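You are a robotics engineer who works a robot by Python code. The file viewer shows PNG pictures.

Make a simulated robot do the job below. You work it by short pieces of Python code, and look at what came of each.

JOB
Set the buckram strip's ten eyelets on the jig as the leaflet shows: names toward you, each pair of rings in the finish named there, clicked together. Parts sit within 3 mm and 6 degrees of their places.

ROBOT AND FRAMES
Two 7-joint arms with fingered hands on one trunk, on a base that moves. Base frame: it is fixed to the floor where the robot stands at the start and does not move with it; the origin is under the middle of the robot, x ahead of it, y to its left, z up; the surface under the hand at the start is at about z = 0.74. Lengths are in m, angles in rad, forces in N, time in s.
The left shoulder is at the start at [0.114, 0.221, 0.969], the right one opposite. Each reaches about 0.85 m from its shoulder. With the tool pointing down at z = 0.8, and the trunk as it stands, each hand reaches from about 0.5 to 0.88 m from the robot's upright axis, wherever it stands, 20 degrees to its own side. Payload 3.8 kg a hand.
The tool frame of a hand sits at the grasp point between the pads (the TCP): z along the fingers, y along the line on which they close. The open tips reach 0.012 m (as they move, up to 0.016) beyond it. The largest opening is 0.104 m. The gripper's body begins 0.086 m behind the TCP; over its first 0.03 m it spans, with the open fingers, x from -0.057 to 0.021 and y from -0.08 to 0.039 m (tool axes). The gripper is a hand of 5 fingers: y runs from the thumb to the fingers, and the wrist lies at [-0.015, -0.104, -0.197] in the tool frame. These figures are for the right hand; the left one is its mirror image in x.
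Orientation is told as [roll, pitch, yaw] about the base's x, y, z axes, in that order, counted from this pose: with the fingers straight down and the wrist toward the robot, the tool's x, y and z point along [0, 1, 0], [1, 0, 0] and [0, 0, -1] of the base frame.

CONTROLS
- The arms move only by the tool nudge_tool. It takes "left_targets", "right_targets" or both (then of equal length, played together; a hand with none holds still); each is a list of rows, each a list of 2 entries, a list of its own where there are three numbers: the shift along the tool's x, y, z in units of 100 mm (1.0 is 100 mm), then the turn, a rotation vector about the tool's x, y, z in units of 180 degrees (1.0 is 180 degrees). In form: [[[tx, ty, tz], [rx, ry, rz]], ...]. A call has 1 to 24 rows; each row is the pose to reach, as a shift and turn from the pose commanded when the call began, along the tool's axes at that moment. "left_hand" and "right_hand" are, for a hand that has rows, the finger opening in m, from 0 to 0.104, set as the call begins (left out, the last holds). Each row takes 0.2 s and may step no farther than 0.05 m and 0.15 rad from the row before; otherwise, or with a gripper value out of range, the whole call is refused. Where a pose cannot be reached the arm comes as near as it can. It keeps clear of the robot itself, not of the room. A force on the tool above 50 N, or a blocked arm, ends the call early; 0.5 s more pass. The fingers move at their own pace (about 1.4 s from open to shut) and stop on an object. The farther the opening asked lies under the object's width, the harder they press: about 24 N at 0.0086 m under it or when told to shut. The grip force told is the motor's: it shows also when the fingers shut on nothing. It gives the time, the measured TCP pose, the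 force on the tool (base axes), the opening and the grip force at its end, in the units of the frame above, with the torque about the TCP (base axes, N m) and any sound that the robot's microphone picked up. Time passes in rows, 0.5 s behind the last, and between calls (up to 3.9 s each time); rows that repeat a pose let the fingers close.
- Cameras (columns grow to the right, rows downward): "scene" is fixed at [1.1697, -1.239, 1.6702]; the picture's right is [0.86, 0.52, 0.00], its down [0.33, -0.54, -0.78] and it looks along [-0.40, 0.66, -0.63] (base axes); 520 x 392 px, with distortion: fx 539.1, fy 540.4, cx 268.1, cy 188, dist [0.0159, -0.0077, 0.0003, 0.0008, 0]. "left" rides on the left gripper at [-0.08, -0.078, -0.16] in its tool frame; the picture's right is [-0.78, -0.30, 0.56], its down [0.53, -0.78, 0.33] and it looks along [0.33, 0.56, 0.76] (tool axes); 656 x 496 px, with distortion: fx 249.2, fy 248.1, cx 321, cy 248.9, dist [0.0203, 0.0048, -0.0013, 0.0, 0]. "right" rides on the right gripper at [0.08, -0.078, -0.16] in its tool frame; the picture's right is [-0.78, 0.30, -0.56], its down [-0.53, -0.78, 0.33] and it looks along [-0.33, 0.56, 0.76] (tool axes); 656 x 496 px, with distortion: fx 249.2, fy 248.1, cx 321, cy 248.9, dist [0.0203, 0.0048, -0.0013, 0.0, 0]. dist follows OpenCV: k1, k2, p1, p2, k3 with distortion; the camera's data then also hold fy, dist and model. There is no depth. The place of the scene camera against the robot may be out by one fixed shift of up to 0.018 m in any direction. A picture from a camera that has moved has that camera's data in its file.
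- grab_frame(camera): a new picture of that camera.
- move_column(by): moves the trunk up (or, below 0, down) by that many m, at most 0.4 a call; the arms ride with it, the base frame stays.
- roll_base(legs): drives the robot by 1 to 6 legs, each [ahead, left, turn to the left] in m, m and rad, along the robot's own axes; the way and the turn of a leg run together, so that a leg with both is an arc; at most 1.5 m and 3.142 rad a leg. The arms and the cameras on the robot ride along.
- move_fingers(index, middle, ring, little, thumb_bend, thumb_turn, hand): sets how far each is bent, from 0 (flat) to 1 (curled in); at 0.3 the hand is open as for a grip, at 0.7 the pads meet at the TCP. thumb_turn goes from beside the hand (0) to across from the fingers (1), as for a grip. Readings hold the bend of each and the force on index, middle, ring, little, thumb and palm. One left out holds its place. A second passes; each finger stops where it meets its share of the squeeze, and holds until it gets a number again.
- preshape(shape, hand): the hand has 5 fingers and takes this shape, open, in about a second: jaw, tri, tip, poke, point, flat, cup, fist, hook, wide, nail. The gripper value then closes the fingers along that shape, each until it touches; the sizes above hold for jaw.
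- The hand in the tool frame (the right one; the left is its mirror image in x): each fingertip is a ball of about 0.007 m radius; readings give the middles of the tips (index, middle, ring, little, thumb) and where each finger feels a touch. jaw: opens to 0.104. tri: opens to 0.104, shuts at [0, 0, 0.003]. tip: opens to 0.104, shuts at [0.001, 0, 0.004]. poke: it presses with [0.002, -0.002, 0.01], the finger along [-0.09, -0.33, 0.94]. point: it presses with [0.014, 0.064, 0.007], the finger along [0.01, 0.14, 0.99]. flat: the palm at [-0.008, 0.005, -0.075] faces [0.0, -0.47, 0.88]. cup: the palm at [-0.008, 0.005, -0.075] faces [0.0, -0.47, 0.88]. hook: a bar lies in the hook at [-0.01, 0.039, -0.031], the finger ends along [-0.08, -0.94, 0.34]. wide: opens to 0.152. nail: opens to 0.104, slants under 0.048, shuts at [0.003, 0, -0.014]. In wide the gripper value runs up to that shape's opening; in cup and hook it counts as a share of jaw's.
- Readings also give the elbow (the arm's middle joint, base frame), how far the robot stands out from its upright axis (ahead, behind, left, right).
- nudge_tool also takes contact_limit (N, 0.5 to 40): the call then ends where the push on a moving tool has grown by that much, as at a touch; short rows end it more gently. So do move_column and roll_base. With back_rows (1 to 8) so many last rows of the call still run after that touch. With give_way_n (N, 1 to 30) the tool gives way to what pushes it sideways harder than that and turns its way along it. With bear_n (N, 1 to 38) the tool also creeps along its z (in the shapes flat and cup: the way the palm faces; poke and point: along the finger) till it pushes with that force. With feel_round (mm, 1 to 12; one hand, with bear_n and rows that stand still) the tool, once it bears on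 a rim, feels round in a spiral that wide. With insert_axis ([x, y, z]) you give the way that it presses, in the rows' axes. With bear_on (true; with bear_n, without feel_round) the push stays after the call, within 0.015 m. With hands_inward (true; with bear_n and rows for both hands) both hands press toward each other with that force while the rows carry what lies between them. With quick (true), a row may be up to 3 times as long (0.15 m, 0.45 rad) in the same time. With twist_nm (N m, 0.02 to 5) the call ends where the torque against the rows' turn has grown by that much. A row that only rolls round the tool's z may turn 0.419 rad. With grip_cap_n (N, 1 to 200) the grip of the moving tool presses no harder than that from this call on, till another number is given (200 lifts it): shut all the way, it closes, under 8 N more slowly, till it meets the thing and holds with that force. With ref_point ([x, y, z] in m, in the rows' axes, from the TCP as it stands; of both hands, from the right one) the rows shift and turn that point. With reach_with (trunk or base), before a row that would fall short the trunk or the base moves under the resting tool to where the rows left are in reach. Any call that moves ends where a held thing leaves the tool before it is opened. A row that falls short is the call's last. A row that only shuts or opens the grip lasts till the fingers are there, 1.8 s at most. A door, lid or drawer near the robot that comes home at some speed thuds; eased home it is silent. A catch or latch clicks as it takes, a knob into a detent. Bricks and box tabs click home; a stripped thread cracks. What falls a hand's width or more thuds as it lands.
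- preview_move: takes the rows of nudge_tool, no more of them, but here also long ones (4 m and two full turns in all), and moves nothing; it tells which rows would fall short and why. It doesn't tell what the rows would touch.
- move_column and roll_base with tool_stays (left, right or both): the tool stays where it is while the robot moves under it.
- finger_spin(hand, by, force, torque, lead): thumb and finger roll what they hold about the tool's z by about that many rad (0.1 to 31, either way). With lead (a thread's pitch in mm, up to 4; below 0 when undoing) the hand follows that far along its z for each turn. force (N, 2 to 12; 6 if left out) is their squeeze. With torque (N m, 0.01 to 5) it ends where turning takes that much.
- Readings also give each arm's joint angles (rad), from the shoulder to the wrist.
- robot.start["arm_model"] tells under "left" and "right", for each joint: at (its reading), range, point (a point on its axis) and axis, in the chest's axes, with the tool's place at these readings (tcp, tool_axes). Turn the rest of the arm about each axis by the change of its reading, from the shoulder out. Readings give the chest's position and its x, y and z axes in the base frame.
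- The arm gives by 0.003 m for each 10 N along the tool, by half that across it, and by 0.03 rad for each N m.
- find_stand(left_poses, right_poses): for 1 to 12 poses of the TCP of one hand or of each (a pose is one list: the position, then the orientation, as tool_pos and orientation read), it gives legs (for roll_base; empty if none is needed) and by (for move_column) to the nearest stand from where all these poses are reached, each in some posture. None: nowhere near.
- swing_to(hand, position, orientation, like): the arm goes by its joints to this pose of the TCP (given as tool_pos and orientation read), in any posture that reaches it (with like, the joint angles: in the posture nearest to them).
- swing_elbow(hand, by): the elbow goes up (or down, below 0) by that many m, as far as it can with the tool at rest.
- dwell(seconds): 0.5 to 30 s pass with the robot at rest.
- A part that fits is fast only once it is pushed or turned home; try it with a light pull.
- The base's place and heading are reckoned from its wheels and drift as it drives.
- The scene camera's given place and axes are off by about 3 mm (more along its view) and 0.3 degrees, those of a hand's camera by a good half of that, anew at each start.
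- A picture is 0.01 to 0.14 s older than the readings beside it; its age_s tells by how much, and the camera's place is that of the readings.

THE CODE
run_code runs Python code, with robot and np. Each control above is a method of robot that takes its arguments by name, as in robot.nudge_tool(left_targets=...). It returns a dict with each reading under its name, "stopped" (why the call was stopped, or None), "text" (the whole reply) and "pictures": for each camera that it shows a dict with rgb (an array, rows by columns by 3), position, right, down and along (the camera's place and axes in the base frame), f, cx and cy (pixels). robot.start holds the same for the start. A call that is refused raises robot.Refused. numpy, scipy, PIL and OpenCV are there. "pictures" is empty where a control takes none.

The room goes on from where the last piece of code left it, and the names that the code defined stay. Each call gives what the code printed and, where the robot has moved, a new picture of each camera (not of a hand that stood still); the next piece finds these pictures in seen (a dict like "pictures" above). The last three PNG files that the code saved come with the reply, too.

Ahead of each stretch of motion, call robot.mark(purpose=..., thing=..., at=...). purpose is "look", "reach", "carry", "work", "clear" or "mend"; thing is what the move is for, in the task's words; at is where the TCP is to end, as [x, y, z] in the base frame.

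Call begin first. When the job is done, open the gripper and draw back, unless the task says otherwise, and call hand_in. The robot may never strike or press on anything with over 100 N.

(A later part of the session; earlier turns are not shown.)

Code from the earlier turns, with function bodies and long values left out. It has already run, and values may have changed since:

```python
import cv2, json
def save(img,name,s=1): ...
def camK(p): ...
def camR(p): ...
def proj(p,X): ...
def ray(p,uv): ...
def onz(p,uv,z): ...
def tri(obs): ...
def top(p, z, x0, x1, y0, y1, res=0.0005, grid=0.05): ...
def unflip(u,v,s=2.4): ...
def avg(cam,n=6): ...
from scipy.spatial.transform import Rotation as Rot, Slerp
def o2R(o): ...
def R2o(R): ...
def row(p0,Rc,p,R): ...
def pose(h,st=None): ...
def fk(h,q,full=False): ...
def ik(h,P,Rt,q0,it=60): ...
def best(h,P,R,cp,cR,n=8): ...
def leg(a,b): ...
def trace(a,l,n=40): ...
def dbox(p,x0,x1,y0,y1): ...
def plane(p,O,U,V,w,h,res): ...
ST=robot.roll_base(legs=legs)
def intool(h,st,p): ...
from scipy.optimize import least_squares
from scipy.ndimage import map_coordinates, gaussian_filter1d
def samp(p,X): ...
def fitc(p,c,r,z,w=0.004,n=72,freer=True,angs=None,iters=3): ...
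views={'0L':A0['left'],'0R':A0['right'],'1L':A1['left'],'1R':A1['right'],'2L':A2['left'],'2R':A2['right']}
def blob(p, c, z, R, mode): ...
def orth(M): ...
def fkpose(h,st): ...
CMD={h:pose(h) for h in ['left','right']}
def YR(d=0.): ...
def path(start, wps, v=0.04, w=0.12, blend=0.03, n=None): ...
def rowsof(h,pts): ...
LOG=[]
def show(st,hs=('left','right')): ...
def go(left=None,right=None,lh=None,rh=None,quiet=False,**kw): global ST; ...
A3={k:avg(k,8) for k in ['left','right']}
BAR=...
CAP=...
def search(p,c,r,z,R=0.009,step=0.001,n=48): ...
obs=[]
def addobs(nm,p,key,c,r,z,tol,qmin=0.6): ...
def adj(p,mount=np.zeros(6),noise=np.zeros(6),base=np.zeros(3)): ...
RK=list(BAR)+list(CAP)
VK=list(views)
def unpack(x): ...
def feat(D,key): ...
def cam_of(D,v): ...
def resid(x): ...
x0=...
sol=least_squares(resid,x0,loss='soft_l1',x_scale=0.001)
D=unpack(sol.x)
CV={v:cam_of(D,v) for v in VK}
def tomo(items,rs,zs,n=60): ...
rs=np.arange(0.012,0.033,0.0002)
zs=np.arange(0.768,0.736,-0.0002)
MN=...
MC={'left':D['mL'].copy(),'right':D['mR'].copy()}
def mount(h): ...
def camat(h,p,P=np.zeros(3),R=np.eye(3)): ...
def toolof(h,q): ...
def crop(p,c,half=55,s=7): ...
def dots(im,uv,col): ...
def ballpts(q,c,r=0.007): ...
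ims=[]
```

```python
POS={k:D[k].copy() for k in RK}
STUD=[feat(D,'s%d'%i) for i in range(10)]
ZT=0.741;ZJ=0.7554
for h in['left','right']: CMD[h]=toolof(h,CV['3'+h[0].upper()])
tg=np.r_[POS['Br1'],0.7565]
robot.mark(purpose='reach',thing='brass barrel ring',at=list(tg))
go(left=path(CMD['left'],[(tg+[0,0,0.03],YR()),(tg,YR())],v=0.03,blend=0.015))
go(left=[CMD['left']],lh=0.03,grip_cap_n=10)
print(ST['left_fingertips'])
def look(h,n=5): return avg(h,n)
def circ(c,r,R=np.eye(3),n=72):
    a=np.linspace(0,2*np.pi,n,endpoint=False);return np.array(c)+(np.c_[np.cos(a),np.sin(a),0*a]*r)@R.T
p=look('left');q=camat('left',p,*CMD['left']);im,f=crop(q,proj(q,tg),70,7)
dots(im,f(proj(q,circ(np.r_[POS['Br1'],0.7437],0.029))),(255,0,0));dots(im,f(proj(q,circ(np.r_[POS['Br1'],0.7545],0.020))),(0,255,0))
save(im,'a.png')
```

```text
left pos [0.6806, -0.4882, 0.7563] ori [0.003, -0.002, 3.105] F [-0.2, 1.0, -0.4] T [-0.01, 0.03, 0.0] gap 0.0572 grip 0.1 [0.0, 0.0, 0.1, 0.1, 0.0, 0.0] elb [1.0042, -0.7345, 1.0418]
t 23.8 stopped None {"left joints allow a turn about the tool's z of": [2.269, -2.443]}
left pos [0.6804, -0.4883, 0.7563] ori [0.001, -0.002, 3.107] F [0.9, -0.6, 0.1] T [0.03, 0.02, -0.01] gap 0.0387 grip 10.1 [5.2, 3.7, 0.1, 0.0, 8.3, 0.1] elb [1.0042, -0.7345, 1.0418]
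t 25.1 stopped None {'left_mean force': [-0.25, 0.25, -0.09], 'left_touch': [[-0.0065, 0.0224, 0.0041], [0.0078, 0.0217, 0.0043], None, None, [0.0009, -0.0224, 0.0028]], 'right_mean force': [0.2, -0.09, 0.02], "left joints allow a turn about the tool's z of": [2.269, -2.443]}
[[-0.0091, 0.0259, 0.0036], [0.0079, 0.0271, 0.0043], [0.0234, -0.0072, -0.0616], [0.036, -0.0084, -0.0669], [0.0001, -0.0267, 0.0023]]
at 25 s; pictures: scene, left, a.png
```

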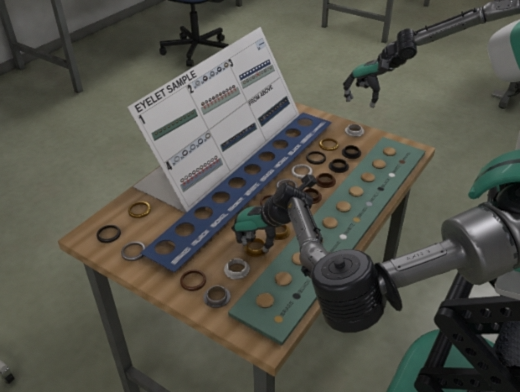

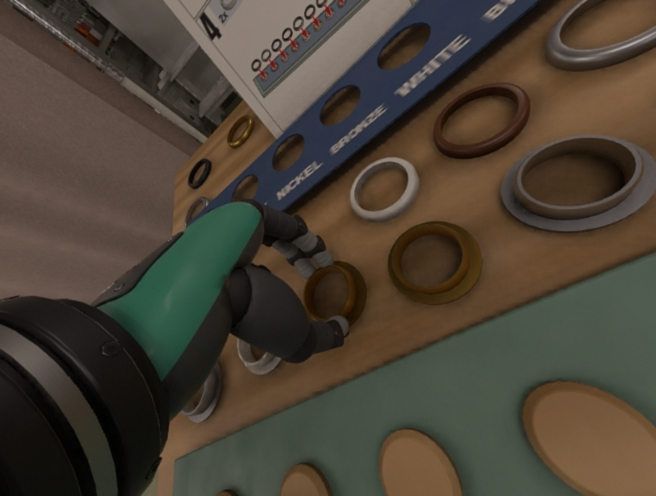

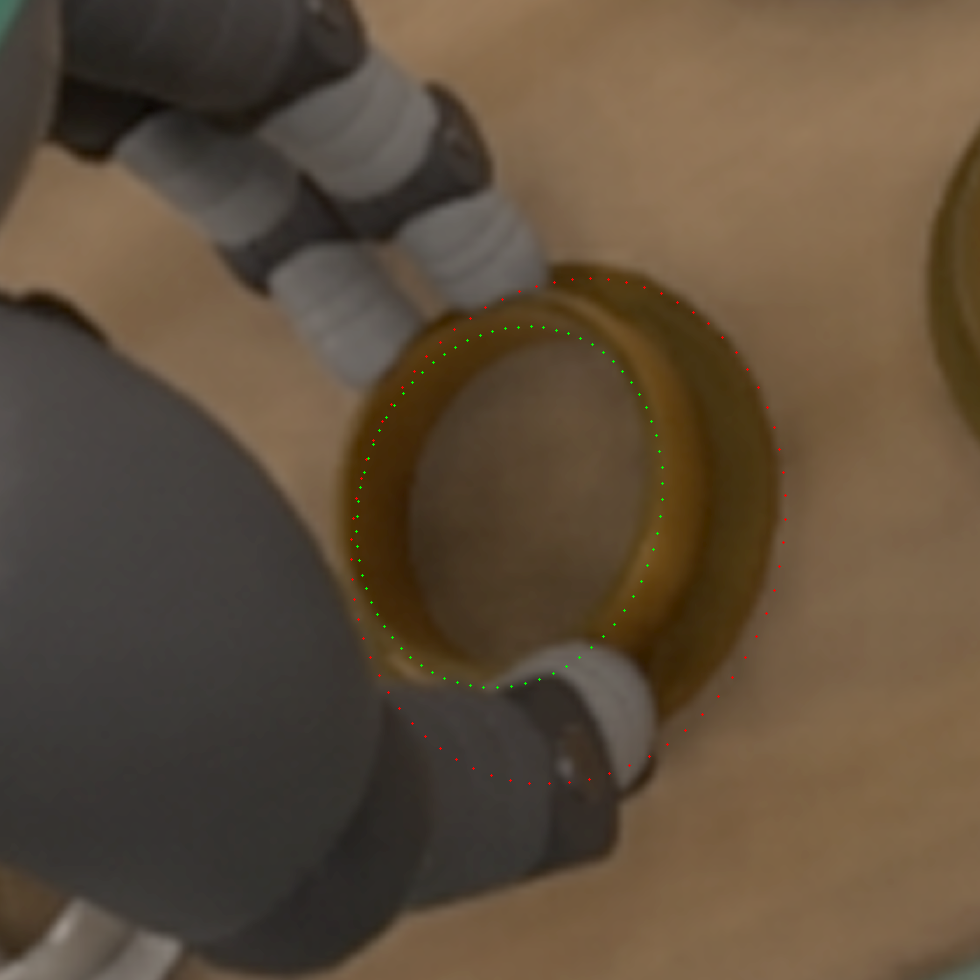

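```python
def edges(q,C,Rr,specs,w):
    out=[]
    for (r,dz,a0,a1,sg) in specs:
        a=np.radians(np.arange(a0,a1,4.));d=np.c_[np.cos(a),np.sin(a),0*a];rs=np.arange(r-w,r+w,0.0001)
        X=C+(d[:,None]*rs[None,:,None]+[0,0,dz])@Rr.T
        v,ok=samp(q,X);g=np.linalg.norm(gaussian_filter1d(np.sqrt(np.maximum(v,0)+4),3,axis=1,order=1,mode='nearest'),axis=2)
        i=g.argmax(1);good=ok.all(1)&(i>0)&(i<len(rs)-1)&(g.max(1)>0.012)
        for k in np.where(good)[0]:
            e=X[k,i[k]]-q['position'];out.append((e/np.linalg.norm(e),r,dz,sg))
    return out
def edgeres(q,E,C,Rr):
    d=np.array([e[0] for e in E])@Rr;o=(q['position']-C)@Rr;r=np.array([e[1] for e in E]);dz=np.array([e[2] for e in E])
    X=o+d*((dz-o[2])/d[:,2])[:,None];return (np.hypot(X[:,0],X[:,1])-r)/np.array([e[3] for e in E])
def score(q,C,Rr,specs):
    s=[]
    for (r,dz,a0,a1,sg) in specs:
        a=np.radians(np.arange(a0,a1,6.));d=np.c_[np.cos(a),np.sin(a),0*a]
        X=C[:,None,None]+((d[:,None]*np.array([r-.0007,r+.0007])[None,:,None]+[0,0,dz])@Rr.T)[None]
        v,ok=samp(q,X.reshape(len(C),-1,3));v=np.sqrt(np.maximum(v,0)+4).reshape(len(C),len(a),2,3)
        s.append(np.minimum(np.linalg.norm(v[:,:,0]-v[:,:,1],axis=2),1.5))
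    return np.concatenate(s,1).mean(1)
def fitring(q,C0,specs,sz=0.0006,st=0.03,R=0.004,Rb=np.eye(3)):
    g=np.arange(-R,R+1e-9,0.0005);Cs=np.array(C0)+np.stack(np.meshgrid(g,g,[0.],indexing='ij'),-1).reshape(-1,3)
    x=np.r_[Cs[score(q,Cs,Rb,specs).argmax()],0,0]
    mk=lambda x:Rot.from_rotvec([x[3],x[4],0]).as_matrix()@Rb
    for w in(0.0018,0.0013,0.001):
        E=edges(q,x[:3],mk(x),specs,w)
        s=least_squares(lambda x:np.r_[edgeres(q,E,x[:3],mk(x))*0.5,(x[2]-C0[2])/sz,x[3:]/st],x,loss='soft_l1',x_scale=[.001]*3+[.03]*2);x=s.x
    return x[:3],mk(x),np.mean(np.abs(edgeres(q,E,x[:3],mk(x)))<1.5),len(E)
def mir(specs,h):
    # specs are written for the left hand, angles in a frame with x to the robot's right, y ahead, z up
    return specs if h=='left' else [(r,dz,180-a1,180-a0,sg) for r,dz,a0,a1,sg in specs]
TU=np.diag([-1.,1,-1])  # columns: right, ahead, up in tool axes
SP_BAR=[(0.029,0.0027,-62,52,.0003),(0.020,0.0135,-50,50,.0003),(0.020,0.001,120,205,.0005),(0.020,0.0135,110,215,.0005)]
def draw(im,f,q,C,Rr,specs,col=(255,0,0)):
    for (r,dz,a0,a1,sg) in specs:
        a=np.radians(np.arange(a0,a1,6.));dots(im,f(proj(q,C+np.c_[r*np.cos(a),r*np.sin(a),0*a+dz]@Rr.T)),col)
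def hidden(h,P,R,q,X):
    # is X behind the hand in the picture?
    uv=proj(q,X);u=uv[...,0] if h=='left' else 642-uv[...,0]
    pts=np.c_[u.ravel(),uv[...,1].ravel()]
    poly=np.array([[-50,280],[90,285],[210,190],[270,192],[345,225],[378,270],[378,330],[350,372],[290,372],[235,350],[185,420],[160,520],[-50,520]],np.float32)
    return np.array([cv2.pointPolygonTest(poly,(float(a),float(b)),False)>0 for a,b in pts]).reshape(u.shape)
LM={}
for i in range(10):
    LM['d%d'%i]=(feat(D,'d%d'%i),0.0085,.0002);LM['s%d'%i]=(feat(D,'s%d'%i)+[0,0,0.0003],0.0189,.0003);LM['h%d'%i]=(feat(D,'h%d'%i),0.024,.0003)
for k in BAR:
    if k not in('Br1',):LM[k]=(np.r_[POS[k],0.7437],0.0291,.0004)
def localize(h,p,P,R,sp=0.0012,sr=0.003,verbose=True):
    x=np.zeros(6);mk=lambda x:(P+x[:3],Rot.from_rotvec(x[3:]).as_matrix()@R)
    for w in(0.0035,0.002,0.0012):
        q=camat(h,p,*mk(x));Q=camR(q);EE=[];used=[]
        for k,(c,r,sg) in LM.items():
            dist=np.linalg.norm(c-q['position'])
            if dist>0.42:continue
            uv=proj(q,c)
            if not(0<uv[0]<656 and 0<uv[1]<496):continue
            E=edges(q,c,np.eye(3),[(r,0,0,360,sg*dist/0.2)],w)
            if len(E)<30:continue
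            d=np.array([e[0] for e in E]);m=~hidden(h,P,R,q,q['position']+d*0.2)
            if m.sum()<30:continue
            used.append(k);EE.append((d[m]@Q.T,c,r,sg*dist/0.2))
        if not EE: return P,R
        dd=np.concatenate([e[0] for e in EE]);cc=np.concatenate([np.tile(e[1],(len(e[0]),1)) for e in EE]);rr=np.concatenate([np.full(len(e[0]),e[2]) for e in EE]);ss=np.concatenate([np.full(len(e[0]),e[3]) for e in EE])
        def res(x):
            q=camat(h,p,*mk(x));d=dd@camR(q);X=q['position']+d*((cc[:,2]-q['position'][2])/d[:,2])[:,None]
            return (np.linalg.norm((X-cc)[:,:2],axis=1)-rr)/ss
        rob=lambda r:np.sign(r)*np.sqrt(2*np.log1p(r*r/2))
        x=least_squares(lambda x:np.r_[rob(res(x))*0.3,x[:3]/sp,x[3:]/sr],x,x_scale=0.001).x
    if verbose:print(' loc',h,(x*1e3).round(1),used,'inl %.2f'%np.mean(np.abs(res(x))<1.5))
    return mk(x)
print(localize('left',p,*CMD['left'])[0])
hv=np.r_[STUD[0][:2],0.787]
robot.mark(purpose='carry',thing='brass barrel ring to stud 1',at=list(np.r_[STUD[0][:2],0.771]))
go(left=path(CMD['left'],[(CMD['left'][0]+[0,0,0.045],YR()),(hv+[0,0,0.015],YR()),(hv,YR())],v=0.035,blend=0.02))
def inhand(h,p,specs,z0,y0=0.001):
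    q=camat(h,p);C,Rr,inl,n=fitring(q,[0,y0,z0],mir(specs,h),Rb=TU)
    print(' in hand',(C*1e3).round(1),'tilt',np.degrees(Rr[:2,2]).round(1),'inl %.2f'%inl,n)
    im,f=crop(q,proj(q,C),60,6);draw(im,f,q,C,Rr,mir(specs,h));return C,Rr,im
p=look('left');PR=localize('left',p,*CMD['left']);C,Rr,im=inhand('left',p,SP_BAR,0.0155);save(im,'a.png')
print('ring',PR[0]+PR[1]@C,'stud',STUD[0])
```

```text
loc left [-0.6 -0.3 -0.4 -0.9  2.1  0.1] ['h1', 's2', 'h2', 's3', 'h3', 'h4', 'N1', 'Br2', 'N2'] inl 0.98
[ 0.68150848 -0.4877777   0.75608918]
left pos [0.7868, -0.6211, 0.7865] ori [0.0, 0.002, 3.106] F [-0.7, 0.3, -0.1] T [0.0, -0.03, 0.0] gap 0.0384 grip 9.6 [4.8, 3.8, 0.2, 0.0, 8.1, 0.0] elb [1.1488, -0.8155, 1.0917]
t 27.4 stopped None {'left_touch': [[-0.0076, 0.0214, 0.0035], [0.0081, 0.0223, 0.004], None, None, [0.0007, -0.0218, 0.0034]], "left joints allow a turn about the tool's z of": [3.491, -2.269]}
 loc left [ 1.3  0.2 -0.   3.3 -1.5 -0.9] ['d0', 'h0', 'd1', 's1', 'h1', 'd2', 's2', 'h2', 'W1', 'Br2'] inl 0.87
 in hand [ 0.6  2.3 14.3] tilt [-3.2  2.3] inl 0.83 103
ring [ 0.78565965 -0.62057724  0.77267133] stud [ 0.78672723 -0.62034959  0.75901005]
at 27 s; pictures: scene, left, a.png
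```

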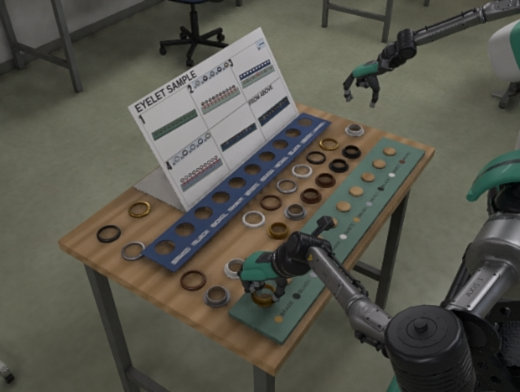

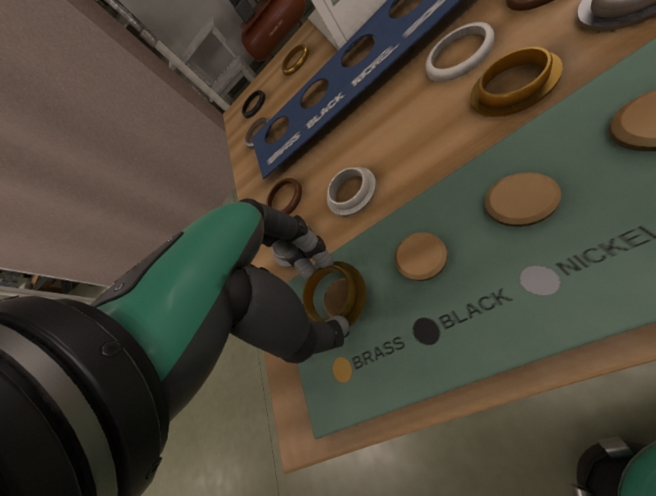

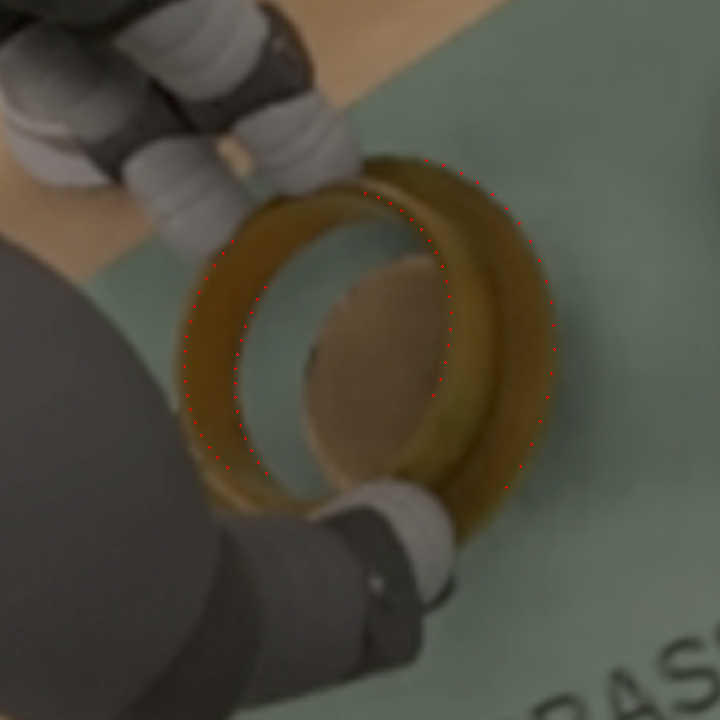

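```python
CMD['left']=PR
off=YR()@np.array([0.0003,0.0018,0])
tg=np.r_[STUD[0][:2]-off[:2],0.770]
go(left=[(tg+[0,0,dz],YR()) for dz in(0.012,0.007,0.003,0.001,0)],contact_limit=6)
p=look('left');PR=localize('left',p,*CMD['left']);C,Rr,im=inhand('left',p,SP_BAR,0.0150);save(im,'a.png')
print('ring',PR[0]+PR[1]@C,'stud',STUD[0])
```

```text
left pos [0.7872, -0.6203, 0.7705] ori [0.0, 0.0, 3.106] F [0.1, -0.1, 1.2] T [0.02, 0.06, 0.0] gap 0.0384 grip 10.3 [5.5, 3.8, 0.1, 0.0, 8.4, 0.0] elb [1.1433, -0.8144, 1.0891]
t 28.8 stopped None {'left_touch': [[-0.0071, 0.0224, 0.0046], [0.0077, 0.0215, 0.0035], None, None, [0.001, -0.0223, 0.0033]], "left joints allow a turn about the tool's z of": [0.349, -2.269]}
 loc left [-0.6  0.2  0.3  2.6 -1.1 -0.6] ['d0', 'h0', 'd1', 's1', 'h1', 'd2', 's2', 'h2', 'W1', 'Br2'] inl 0.85
 in hand [-0.3  1.4 13.3] tilt [ 0.9 -0.9] inl 0.85 103
ring [ 0.78655873 -0.61955793  0.75692042] stud [ 0.78672723 -0.62034959  0.75901005]
at 29 s; pictures: scene, left, a.png
```

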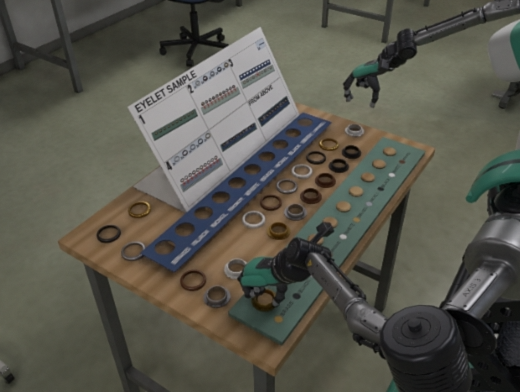

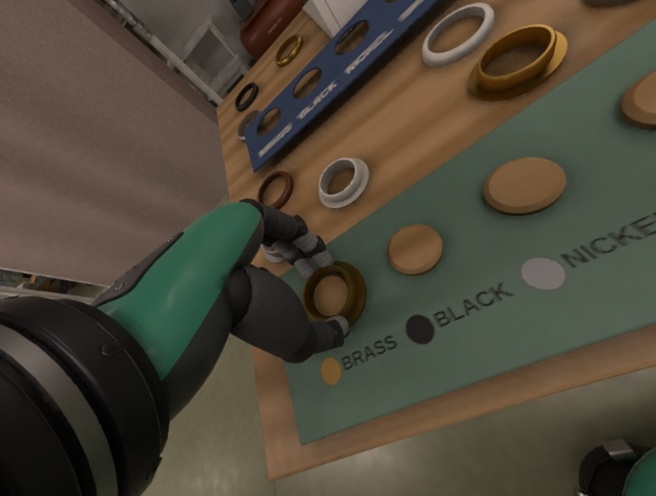

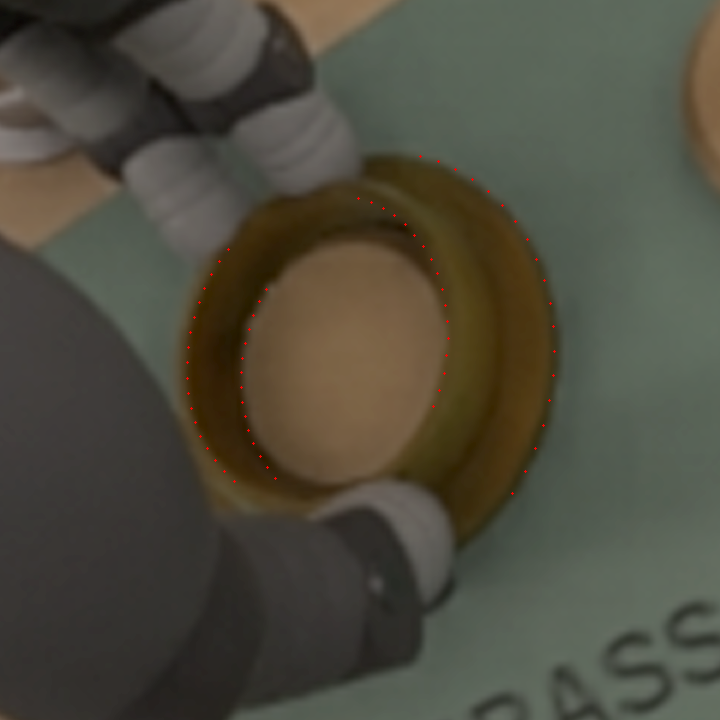

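```python
SP_BAR=[(0.0291,0.0027,-70,40,.0003),(0.0198,0.0135,-85,25,.0003),(0.020,0.0005,80,175,.0006),(0.0222,0.013,115,165,.0005)]
YAW={'left':0.,'right':0.}
def check(h,pts):
    r=robot.preview_move(**{h+'_targets':rowsof(h,pts)})
    if 'every row is in reach' not in r['text']: raise RuntimeError(r['text'])
def G(h,pts,hand=None,pre=True,quiet=True,**kw):
    if pre: check(h,pts)
    st=go(**{h:pts,h[0]+'h':hand},quiet=quiet,**kw)
    ex={k:v for k,v in st.items() if any(w in k for w in('short','sound','heard'))}
    if ex: print('  !',ex)
    if st['stopped'] and 'contact_limit' not in kw: raise RuntimeError(st['stopped'])
    return st
def release(h,opening,thing,toward=None,z=0.792):
    P,R=CMD[h];e=np.r_[P[:2],z]
    robot.mark(purpose='clear',thing=thing,at=list(e))
    G(h,[(P,R),(P,R),(P+[0,0,0.005],R),((P+e)/2+[0,0,.003],R),(e,R)],opening,pre=False)
def relook(h,n=4):
    p=look(h,n);CMD[h]=localize(h,p,*CMD[h]);return p
def pick_barrel(h,k,name,yaw=0.):
    tg=np.r_[POS[k],0.7562];R=YR(yaw);P=CMD[h][0]
    robot.mark(purpose='reach',thing=name+' barrel ring',at=list(tg))
    mid=(P+tg)/2;mid[2]=max(0.805,(P[2]+0.79)/2)
    wp=[(mid,Slerp([0,1],Rot.from_matrix([CMD[h][1],R]))(0.5).as_matrix())] if np.linalg.norm((P-tg)[:2])>0.05 else []
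    st=G(h,path(CMD[h],wp+[(tg+[0,0,0.036],R),(tg,R)],v=0.032,blend=0.015),0.058)
    LM.pop(k,None)
    if abs(st[h+'_ft_force'][2])>4: show(st,[h]);raise RuntimeError('force at grasp')
    st=G(h,[CMD[h]],0.03,pre=False,grip_cap_n=10)
    ff=st[h+'_finger forces'];print(k,'gap',st[h+'_finger_gap'],ff,st[h+'_ft_force'])
    if not(0.035<st[h+'_finger_gap']<0.043 and min(ff[0],ff[1])>1.0): raise RuntimeError('odd grip')
def place_barrel(h,i,name,yaw=0.):
    R=YR(yaw);s=STUD[i-1][:2];P,Rp=CMD[h]
    hv=np.r_[s-(R@np.array([0,0.0017,0]))[:2],0.787]
    robot.mark(purpose='carry',thing='%s barrel ring to stud %d'%(name,i),at=list(np.r_[hv[:2],0.770]))
    G(h,path(CMD[h],[(P+[0,0,0.048],Rp),(hv+[0,0,0.018],R),(hv,R)],v=0.035,blend=0.018))
    LM.pop('s%d'%(i-1),None)
    p=relook(h);C,Rr,im=inhand(h,p,SP_BAR,0.0148,0.0015)
    if np.linalg.norm(C[:2]-[0,0.0015])>0.003: save(im,'a.png');raise RuntimeError('ring off in hand')
    tg=np.r_[s-(R@C)[:2],0.770]
    st=G(h,[(tg+[0,0,dz],R) for dz in(0.012,0.007,0.003,0.001,0)],contact_limit=6)
    print(' seated',st[h+'_tool_pos'],st[h+'_ft_force'],st['stopped'])
    p=look(h,3);C,Rr,im=inhand(h,p,SP_BAR,0.0148,0.0015)
    if st['stopped'] or C[2]<0.0125: save(im,'a.png');raise RuntimeError('not seated?')
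    return im
LM.pop('s0',None)
release('left',0.058,'brass barrel ring')
pick_barrel('left','N1','nickel')
save(place_barrel('left',3,'nickel'),'a.png')
```

```text
N1 gap 0.0375 [6.7, 3.5, 0.0, 0.0, 9.6, 0.0] [-0.2, -0.4, -0.3]
 loc left [-1.8  0.9 -0.7  0.5  1.9  1.1] ['d0', 'd1', 'd2', 'h2', 'd3', 's3', 'h3', 'd4', 's4', 'h4', 'Br2', 'N2', 'Bz1'] inl 0.84
 in hand [-3.5  0.9 15.2] tilt [-1.2  0.9] inl 0.94 93
Traceback (most recent call last):
  File "code25", line 48, in <module>
    save(place_barrel('left',3,'nickel'),'a.png')
         ~~~~~~~~~~~~^^^^^^^^^^^^^^^^^^^
  File "code25", line 38, in place_barrel
    if np.linalg.norm(C[:2]-[0,0.0015])>0.003: save(im,'a.png');raise RuntimeError('ring off in hand')
                                                                ^^^^^^^^^^^^^^^^^^^^^^^^^^^^^^^^^^^^^^
RuntimeError: ring off in hand
at 37 s; pictures: scene, left, a.png
```

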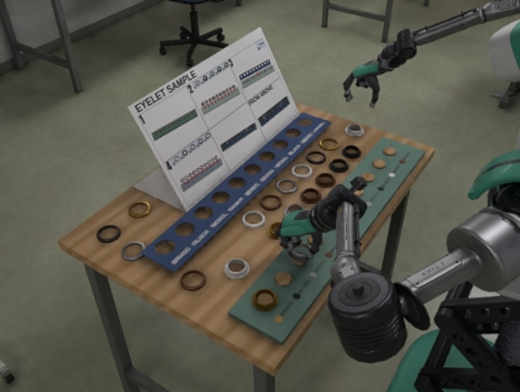

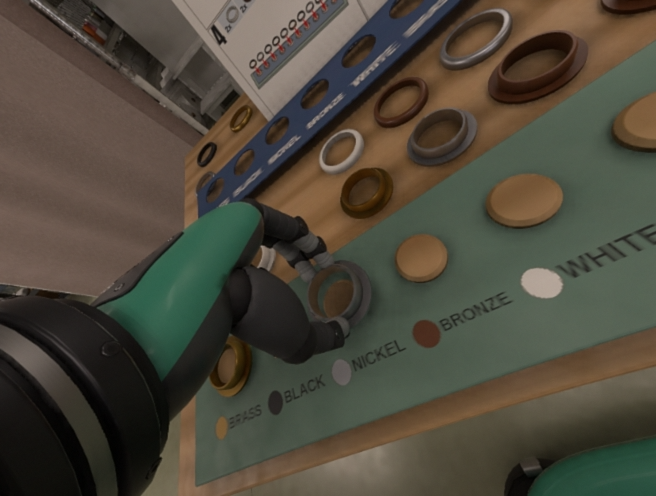

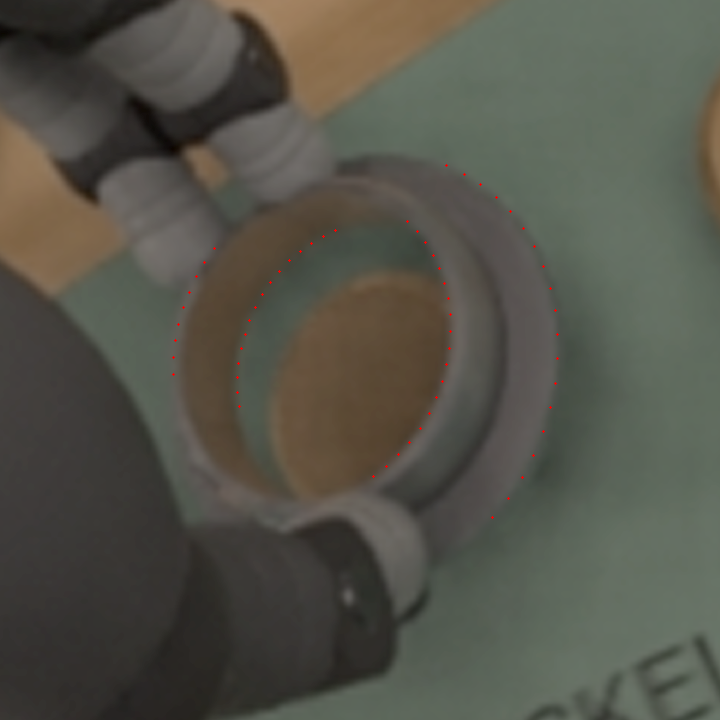

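```python
def seat_barrel(h,i,R,C):
    s=STUD[i-1][:2];tg=np.r_[s-(R@C)[:2],0.770]
    st=G(h,[(tg+[0,0,dz],R) for dz in(0.012,0.007,0.003,0.001,0)],contact_limit=6)
    print(' seated',st[h+'_tool_pos'],st[h+'_ft_force'],st['stopped'])
    p=look(h,3);C2,Rr,im=inhand(h,p,SP_BAR,0.0148,C[:2])
    if st['stopped'] or C2[2]<0.0125: save(im,'a.png');raise RuntimeError('not seated?')
    return im
def inhand(h,p,specs,z0,xy=(0,0.001),R=0.005):
    q=camat(h,p);C,Rr,inl,n=fitring(q,[xy[0],xy[1],z0],mir(specs,h),Rb=TU,R=R)
    print(' in hand',(C*1e3).round(1),'tilt',np.degrees(Rr[:2,2]).round(1),'inl %.2f'%inl,n)
    global INL;INL=inl
    im,f=crop(q,proj(q,C),55,5);draw(im,f,q,C,Rr,mir(specs,h));return C,Rr,im
def place_barrel(h,i,name,yaw=0.):
    R=YR(yaw);s=STUD[i-1][:2];P,Rp=CMD[h]
    C,Rr,im0=inhand(h,look(h,3),SP_BAR,0.0148)
    if INL<0.7: C=np.array([0,0.0015,0.0148])
    hv=np.r_[s-(R@C)[:2],0.787]
    robot.mark(purpose='carry',thing='%s barrel ring to stud %d'%(name,i),at=list(np.r_[hv[:2],0.770]))
    G(h,path(CMD[h],[(P+[0,0,0.048],Rp),(hv+[0,0,0.018],R),(hv,R)],v=0.035,blend=0.018))
    LM.pop('s%d'%(i-1),None)
    p=relook(h);C,Rr,im=inhand(h,p,SP_BAR,0.0148)
    if np.linalg.norm(C[:2]-[0,0.0015])>0.005 or INL<0.7: save(im,'a.png');raise RuntimeError('ring off in hand')
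    return np.hstack([im,seat_barrel(h,i,R,C)])
im=seat_barrel('left',3,YR(),np.array([-0.0035,0.0009,0.015]))
release('left',0.058,'nickel barrel ring');p=relook('left')
save(im,'a.png')
```

```text
seated [0.7938, -0.4807, 0.7717] [-0.7, 0.4, 0.2] None
 in hand [-3.1  1.8 16.8] tilt [1.4 0.7] inl 0.97 93
 loc left [ 0.2 -0.9  0.5  1.6  2.8  0.4] ['d0', 'd1', 'd2', 'h2', 'd3', 's3', 'h3', 'd4', 's4', 'h4', 'Br2', 'N2', 'Bz1'] inl 0.85
at 40 s; pictures: scene, left, a.png
```

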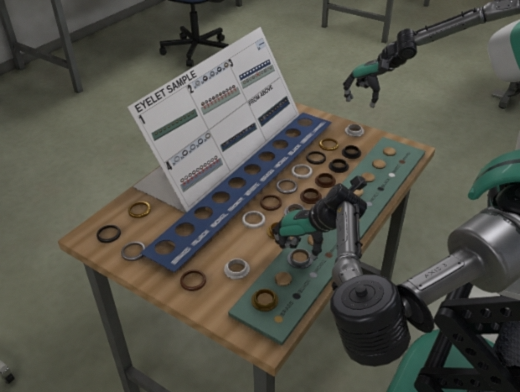

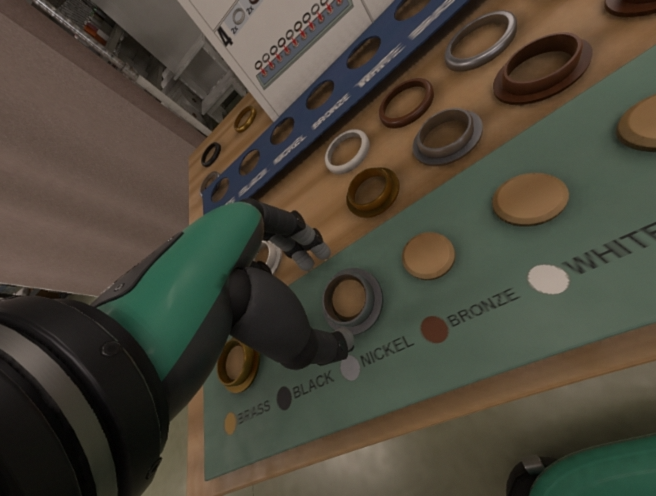

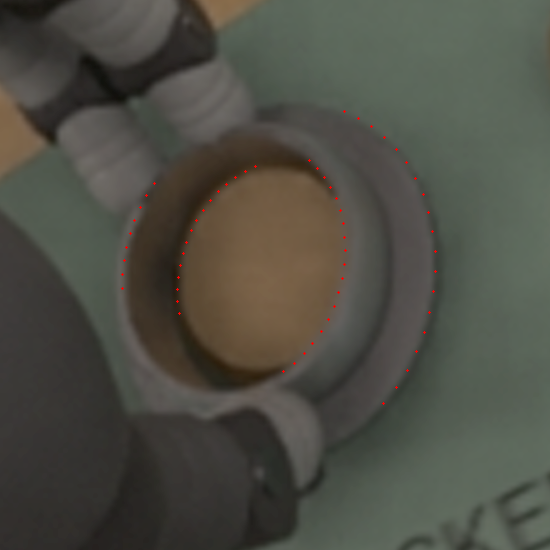

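```python
ims=[]
for k,name,i in [('W1','white',5),('Bz1','bronze',4),('Br2','brass',6)]:
    pick_barrel('left',k,name)
    ims.append(place_barrel('left',i,name))
    release('left',0.058,name+' barrel ring');p=relook('left')
save(np.vstack(ims),'a.png',0.7)
```

```text
W1 gap 0.0382 [5.2, 3.1, 0.1, 0.0, 7.7, 0.1] [0.0, 0.3, 1.5]
 in hand [-3.4  1.6 14.9] tilt [0.4 0.9] inl 1.00 93
left pos [0.6804, -0.5687, 0.7884] ori [-0.003, 0.001, 3.107] F [-1.1, -0.1, -0.5] T [0.01, -0.01, -0.02] gap 0.0249 grip 8.7 [0.1, 0.0, 0.0, 0.0, 0.0, 0.1] elb [1.0467, -0.7725, 1.0694]
t 45.3 stopped stopped in row 4 (left hand): the held thing left the tool; the commanded pose is now the measured one {"left joints allow a turn about the tool's z of": [2.269, -2.618], 'stopped in row 4 (left hand)': 'the held thing left the tool; the commanded pose is now the measured one'}
Traceback (most recent call last):
  File "code27", line 5, in <module>
    ims.append(place_barrel('left',i,name))
               ~~~~~~~~~~~~^^^^^^^^^^^^^^^
  File "code26", line 20, in place_barrel
    G(h,path(CMD[h],[(P+[0,0,0.048],Rp),(hv+[0,0,0.018],R),(hv,R)],v=0.035,blend=0.018))
    ~^^^^^^^^^^^^^^^^^^^^^^^^^^^^^^^^^^^^^^^^^^^^^^^^^^^^^^^^^^^^^^^^^^^^^^^^^^^^^^^^^^^
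  File "code25", line 12, in G
    if st['stopped'] and 'contact_limit' not in kw: raise RuntimeError(st['stopped'])
                                                    ^^^^^^^^^^^^^^^^^^^^^^^^^^^^^^^^^
RuntimeError: stopped in row 4 (left hand): the held thing left the tool; the commanded pose is now the measured one
at 45 s; pictures: scene, left
```

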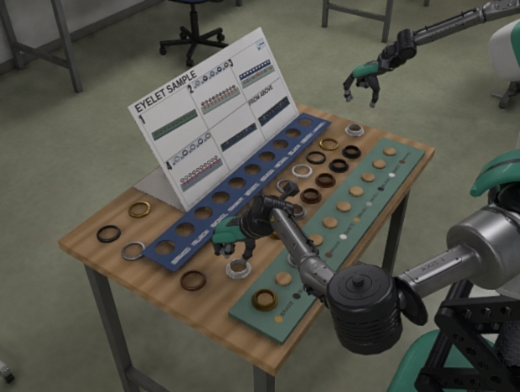

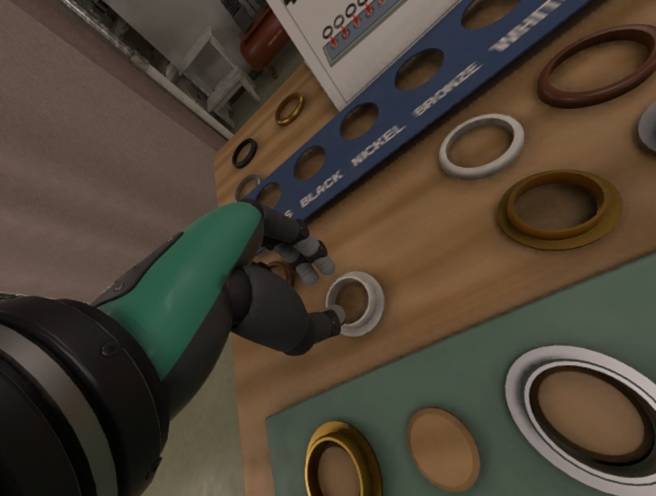

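```python
CMD['left']=pose('left')
p=relook('left',6);print(CMD['left'][0])
def specs_for(q,c,kind):
    b=np.degrees(np.arctan2(*(q['position'][:2]-c[:2])[::-1]))
    if kind=='bar': return [(0.0291,0.0027,b-95,b+95,.0003),(0.0198,0.0135,b-70,b+70,.0003),(0.020,0.0005,b+125,b+235,.0006)]
def onplane(h,p,c,z,kind,R=0.006):
    q=camat(h,p,*CMD[h]);sp=specs_for(q,np.array(c),kind)
    C,Rr,inl,n=fitring(q,np.r_[c[:2],z],sp,sz=0.0002,st=0.005,R=R);im,f=crop(q,proj(q,C),55,6);draw(im,f,q,C,Rr,sp)
    return C,inl,im
C,inl,im=onplane('left',p,POS['W1'],ZT,'bar',0.008);print(C,inl,POS['W1'])
C2,inl2,im2=onplane('left',p,POS['Br2'],ZT,'bar');print(C2,inl2,POS['Br2'])
save(np.hstack([im,im2]),'a.png')
for c,s in LOG[-16:]:
    if 'left' in c: print(c['left'][0].round(4),((np.array(s['left_tool_pos'])-c['left'][0])*1e3).round(1),s['left_finger_gap'],s['left_fingertips'][0],s['left_fingertips'][1],s['left_fingertips'][4],s.get('left_touch'))
```

```text
loc left [ 1.7  0.9 -0.4 -0.6  0.6 -0.3] ['h0', 's1', 'h1', 'h2', 'h3', 'h4', 'Br2'] inl 0.99
[ 0.68206522 -0.56783169  0.78797309]
[ 0.68129113 -0.5665559   0.74105964] 1.0 [ 0.67963473 -0.56872352]
[ 0.6970089  -0.41216233  0.74098121] 0.7927927927927928 [ 0.69696674 -0.41181031]
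[ 0.69 -0.49  0.85] [-1.   1.5  0.8] 0.0572 [-0.0092, 0.0361, 0.0038] [0.009, 0.0367, 0.0038] [-0.0002, -0.0363, 0.003] None
[ 0.6821 -0.4875  0.7565] [-1.5 -0.7 -0.2] 0.0572 [-0.0092, 0.0361, 0.0038] [0.009, 0.0367, 0.0038] [-0.0002, -0.0363, 0.003] None
[ 0.6821 -0.4875  0.7565] [-1.7 -0.8 -0.2] 0.0387 [-0.0091, 0.0259, 0.0036] [0.0079, 0.0271, 0.0043] [0.0001, -0.0267, 0.0023] [[-0.0065, 0.0224, 0.0041], [0.0078, 0.0217, 0.0043], None, None, [0.0009, -0.0224, 0.0028]]
[ 0.7867 -0.6203  0.787 ] [ 0.1 -0.8 -0.5] 0.0384 [-0.0091, 0.0259, 0.0036] [0.0079, 0.0271, 0.0043] [0.0001, -0.0267, 0.0023] [[-0.0076, 0.0214, 0.0035], [0.0081, 0.0223, 0.004], None, None, [0.0007, -0.0218, 0.0034]]
[ 0.7885 -0.6201  0.77  ] [-1.3 -0.2  0.5] 0.0384 [-0.0091, 0.0259, 0.0036] [0.0079, 0.0271, 0.0043] [0.0001, -0.0267, 0.0023] [[-0.0071, 0.0224, 0.0046], [0.0077, 0.0215, 0.0035], None, None, [0.001, -0.0223, 0.0033]]
[ 0.7885 -0.6201  0.792 ] [-0.5  0.1 -0.3] 0.0587 [-0.0097, 0.0351, 0.0031] [0.0097, 0.0373, 0.0044] [-0.0003, -0.0369, 0.0034] None
[ 0.6862 -0.6596  0.7562] [ 0.8 -1.2  0.5] 0.0587 [-0.0097, 0.0351, 0.0031] [0.0097, 0.0373, 0.0044] [-0.0003, -0.0369, 0.0034] None
[ 0.6862 -0.6596  0.7562] [ 0.3 -1.3  0.4] 0.0375 [-0.0088, 0.026, 0.0041] [0.0093, 0.0228, 0.0035] [-0.0001, -0.0271, 0.0031] [[-0.0081, 0.0229, 0.0048], [0.0077, 0.0189, 0.0036], None, None, [-0.0012, -0.0222, 0.0028]]
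[ 0.7936 -0.4764  0.787 ] [-1.3  0.8  0.2] 0.0368 [-0.0087, 0.025, 0.0038] [0.009, 0.0229, 0.003] [0.0, -0.0276, 0.0026] [[-0.0081, 0.0218, 0.0045], [0.0081, 0.0192, 0.0031], None, None, [-0.0019, -0.0231, 0.0034]]
[ 0.7927 -0.4799  0.77  ] [ 1.1 -0.8  1.7] 0.0367 [-0.0088, 0.0257, 0.0043] [0.0091, 0.0241, 0.0036] [0.0002, -0.0282, 0.0029] [[-0.008, 0.0224, 0.0051], [0.0081, 0.019, 0.0039], None, None, [-0.0009, -0.0218, 0.0024]]
[ 0.7927 -0.4799  0.792 ] [-0.5 -1.   2.5] 0.0574 [-0.009, 0.0358, 0.0047] [0.0089, 0.0353, 0.0037] [0.0007, -0.037, 0.003] None
[ 0.6796 -0.5687  0.7562] [ 0.8 -2.1 -0.2] 0.0574 [-0.009, 0.0358, 0.0047] [0.0089, 0.0353, 0.0037] [0.0007, -0.037, 0.003] None
[ 0.6796 -0.5687  0.7562] [-1.  -2.4  1.5] 0.0382 [-0.009, 0.0275, 0.0037] [0.0085, 0.0262, 0.004] [-0.0003, -0.0267, 0.0041] [[-0.0076, 0.0236, 0.0042], [0.0068, 0.0206, 0.006], None, None, [-0.0025, -0.022, 0.0049]]
[ 0.7986 -0.3359  0.787 ] [-118.2 -232.8    1.4] 0.0249 [-0.0079, 0.019, 0.0031] [0.0091, 0.0186, 0.0025] [-0.0009, -0.0157, 0.0016] None
at 45 s; pictures: a.png
```

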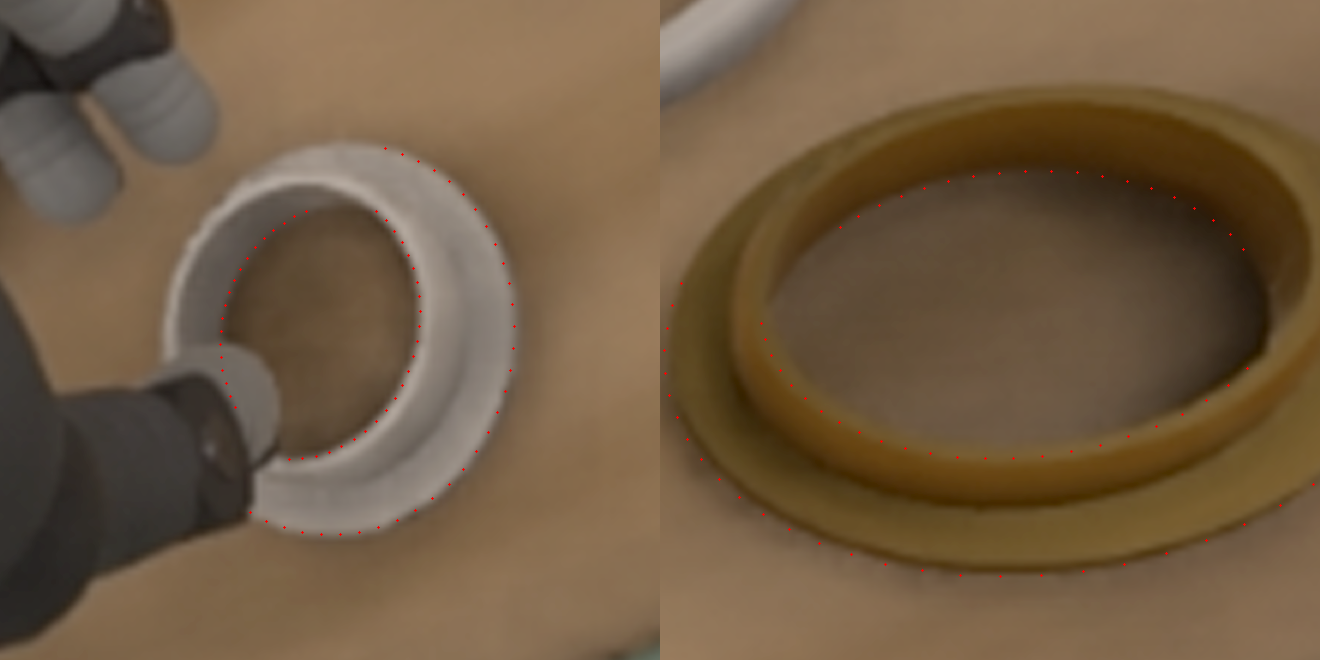

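```python
PICS=[]
def look(h,n=4):
    p=avg(h,n);PICS.append((h,p,CMD[h],pose(h),np.array(ST['robot x, y, heading'])));return p
POS['W1']=C[:2].copy()
ZG=0.7545
def grip_barrel(h,k,R,first=[]):
    tg=np.r_[POS[k],ZG]-R@np.array([0,0.0008,0])
    st=G(h,first+[(tg+[0,0,dz],R) for dz in(0.022,0.009,0.002,0)],0.058)
    LM.pop(k,None)
    if abs(st[h+'_ft_force'][2])>5: show(st,[h]);raise RuntimeError('force at grasp')
    st=G(h,[CMD[h]],0.03,pre=False,grip_cap_n=10)
    ff=st[h+'_finger forces'];print(k,st[h+'_tool_pos'],'gap',st[h+'_finger_gap'],ff,st[h+'_mean force'],st.get(h+'_touch'))
    if not(0.035<st[h+'_finger_gap']<0.043 and min(ff[0],ff[1])>1.0): raise RuntimeError('odd grip')
robot.mark(purpose='mend',thing='white barrel ring that slipped',at=list(np.r_[POS['W1'],ZG]))
grip_barrel('left','W1',YR(),[CMD['left']])
C,Rr,im=inhand('left',look('left'),SP_BAR,0.0135);save(im,'a.png',1.5)
```

```text
W1 [0.6814, -0.5676, 0.756] gap 0.0412 [3.7, 5.2, 0.0, 0.0, 9.1, 0.1] [-0.14, 0.0, 0.18] [[-0.0066, 0.0232, 0.0041], [0.0052, 0.0261, 0.0116], None, None, [-0.0011, -0.0221, 0.0043]]
 in hand [-2.4  2.  13.1] tilt [0.6 1.4] inl 0.95 93
at 49 s; pictures: scene, left, a.png
```

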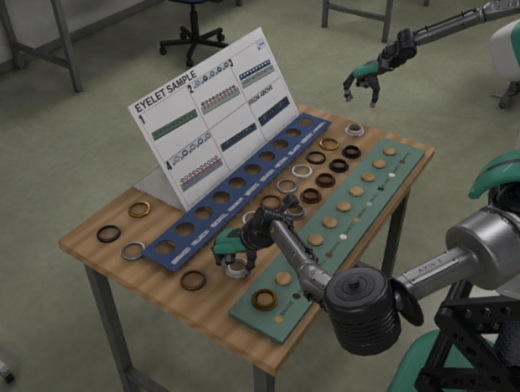

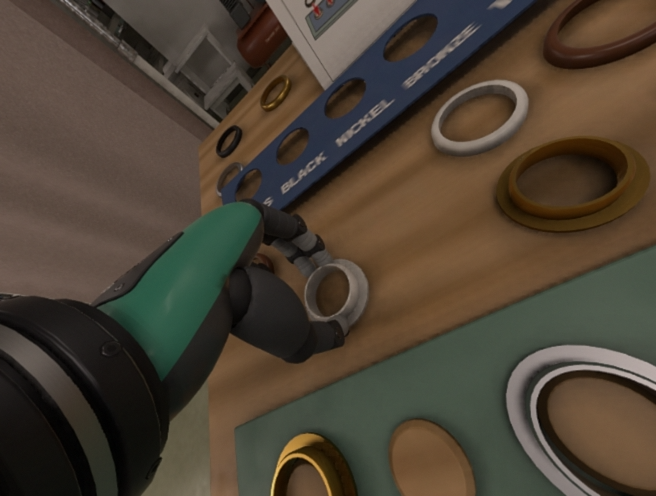

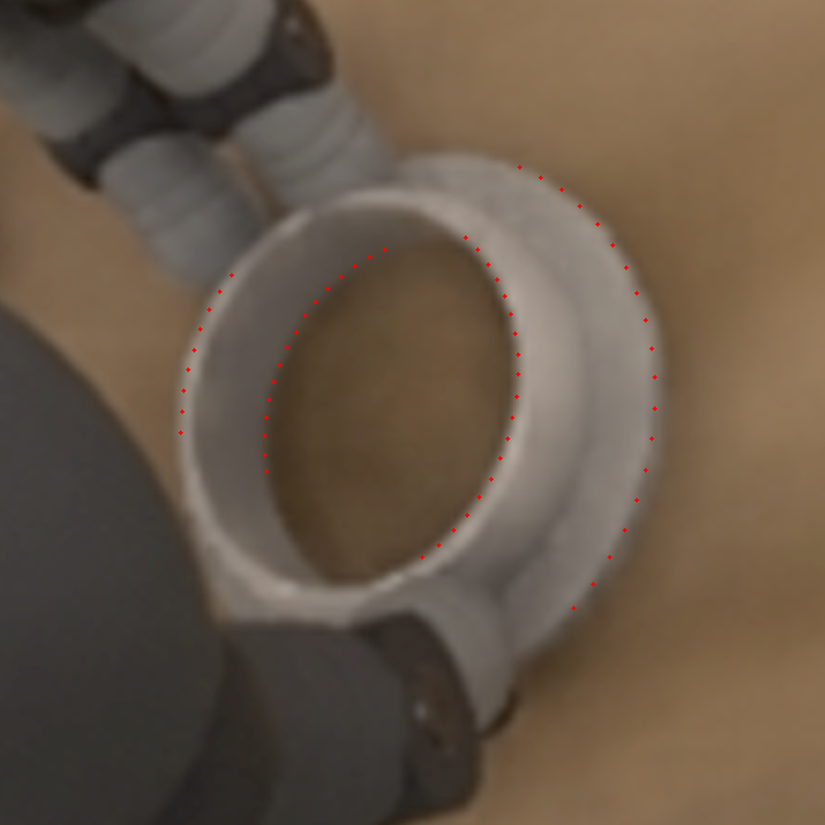

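```python
def seat_barrel(h,i,R,C):
    s=STUD[i-1][:2];tg=np.r_[s-(R@C)[:2],ZJ+ZG-ZT-0.0006]
    st=G(h,[(tg+[0,0,dz],R) for dz in(0.013,0.007,0.003,0.001,0)],contact_limit=6)
    print(' seated',st[h+'_tool_pos'],st[h+'_ft_force'],st['stopped'])
    p=look(h,3);C2,Rr,im=inhand(h,p,SP_BAR,ZG-ZT,C[:2])
    if st['stopped'] or C2[2]<ZG-ZT-0.003: save(im,'a.png');raise RuntimeError('not seated?')
    return im
def place_barrel(h,i,name,yaw=0.):
    R=YR(yaw);s=STUD[i-1][:2];P,Rp=CMD[h]
    C,Rr,im0=inhand(h,look(h,3),SP_BAR,ZG-ZT)
    if INL<0.7: C=np.array([0,0.0015,ZG-ZT])
    hv=np.r_[s-(R@C)[:2],0.786]
    robot.mark(purpose='carry',thing='%s barrel ring to stud %d'%(name,i),at=list(np.r_[hv[:2],0.769]))
    st=G(h,path(CMD[h],[(P+[0,0,0.048],Rp),(hv+[0,0,0.018],R),(hv,R)],v=0.035,blend=0.018))
    print(' carried',st[h+'_finger forces'],st.get(h+'_touch'))
    LM.pop('s%d'%(i-1),None)
    p=relook(h);C,Rr,im=inhand(h,p,SP_BAR,ZG-ZT)
    if np.linalg.norm(C[:2]-[0,0.0015])>0.005 or INL<0.7: save(im,'a.png');raise RuntimeError('ring off in hand')
    return np.hstack([im,seat_barrel(h,i,R,C)])
im=place_barrel('left',5,'white')
release('left',0.058,'white barrel ring');p=relook('left')
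save(im,'a.png')
```

```text
in hand [-2.4  2.  13.1] tilt [0.6 1.4] inl 0.95 93
 carried [4.0, 5.3, 0.1, 0.0, 9.6, 0.1] [[-0.0078, 0.0226, 0.004], [0.0045, 0.0273, 0.0119], None, None, [-0.0015, -0.0226, 0.0032]]
 loc left [ 0.1  0.2 -1.6  1.7  0.6  1.1] ['d2', 'd3', 'd4', 'h4', 'd5', 's5', 'h5', 'd6', 's6', 'h6', 'N2', 'Bz1', 'Bz2', 'K1'] inl 0.85
 in hand [-4.4 -0.9  9.6] tilt [1.7 2.5] inl 0.85 93
 seated [0.7954, -0.3358, 0.7716] [1.4, -0.1, 5.1] None
 in hand [-4.9 -1.   8.9] tilt [4.2 2.2] inl 0.83 93
Traceback (most recent call last):
  File "code30", line 21, in <module>
    im=place_barrel('left',5,'white')
  File "code30", line 20, in place_barrel
    return np.hstack([im,seat_barrel(h,i,R,C)])
                         ~~~~~~~~~~~^^^^^^^^^
  File "code30", line 7, in seat_barrel
    if st['stopped'] or C2[2]<ZG-ZT-0.003: save(im,'a.png');raise RuntimeError('not seated?')
                                                            ^^^^^^^^^^^^^^^^^^^^^^^^^^^^^^^^^
RuntimeError: not seated?
at 53 s; pictures: scene, left, a.png
```

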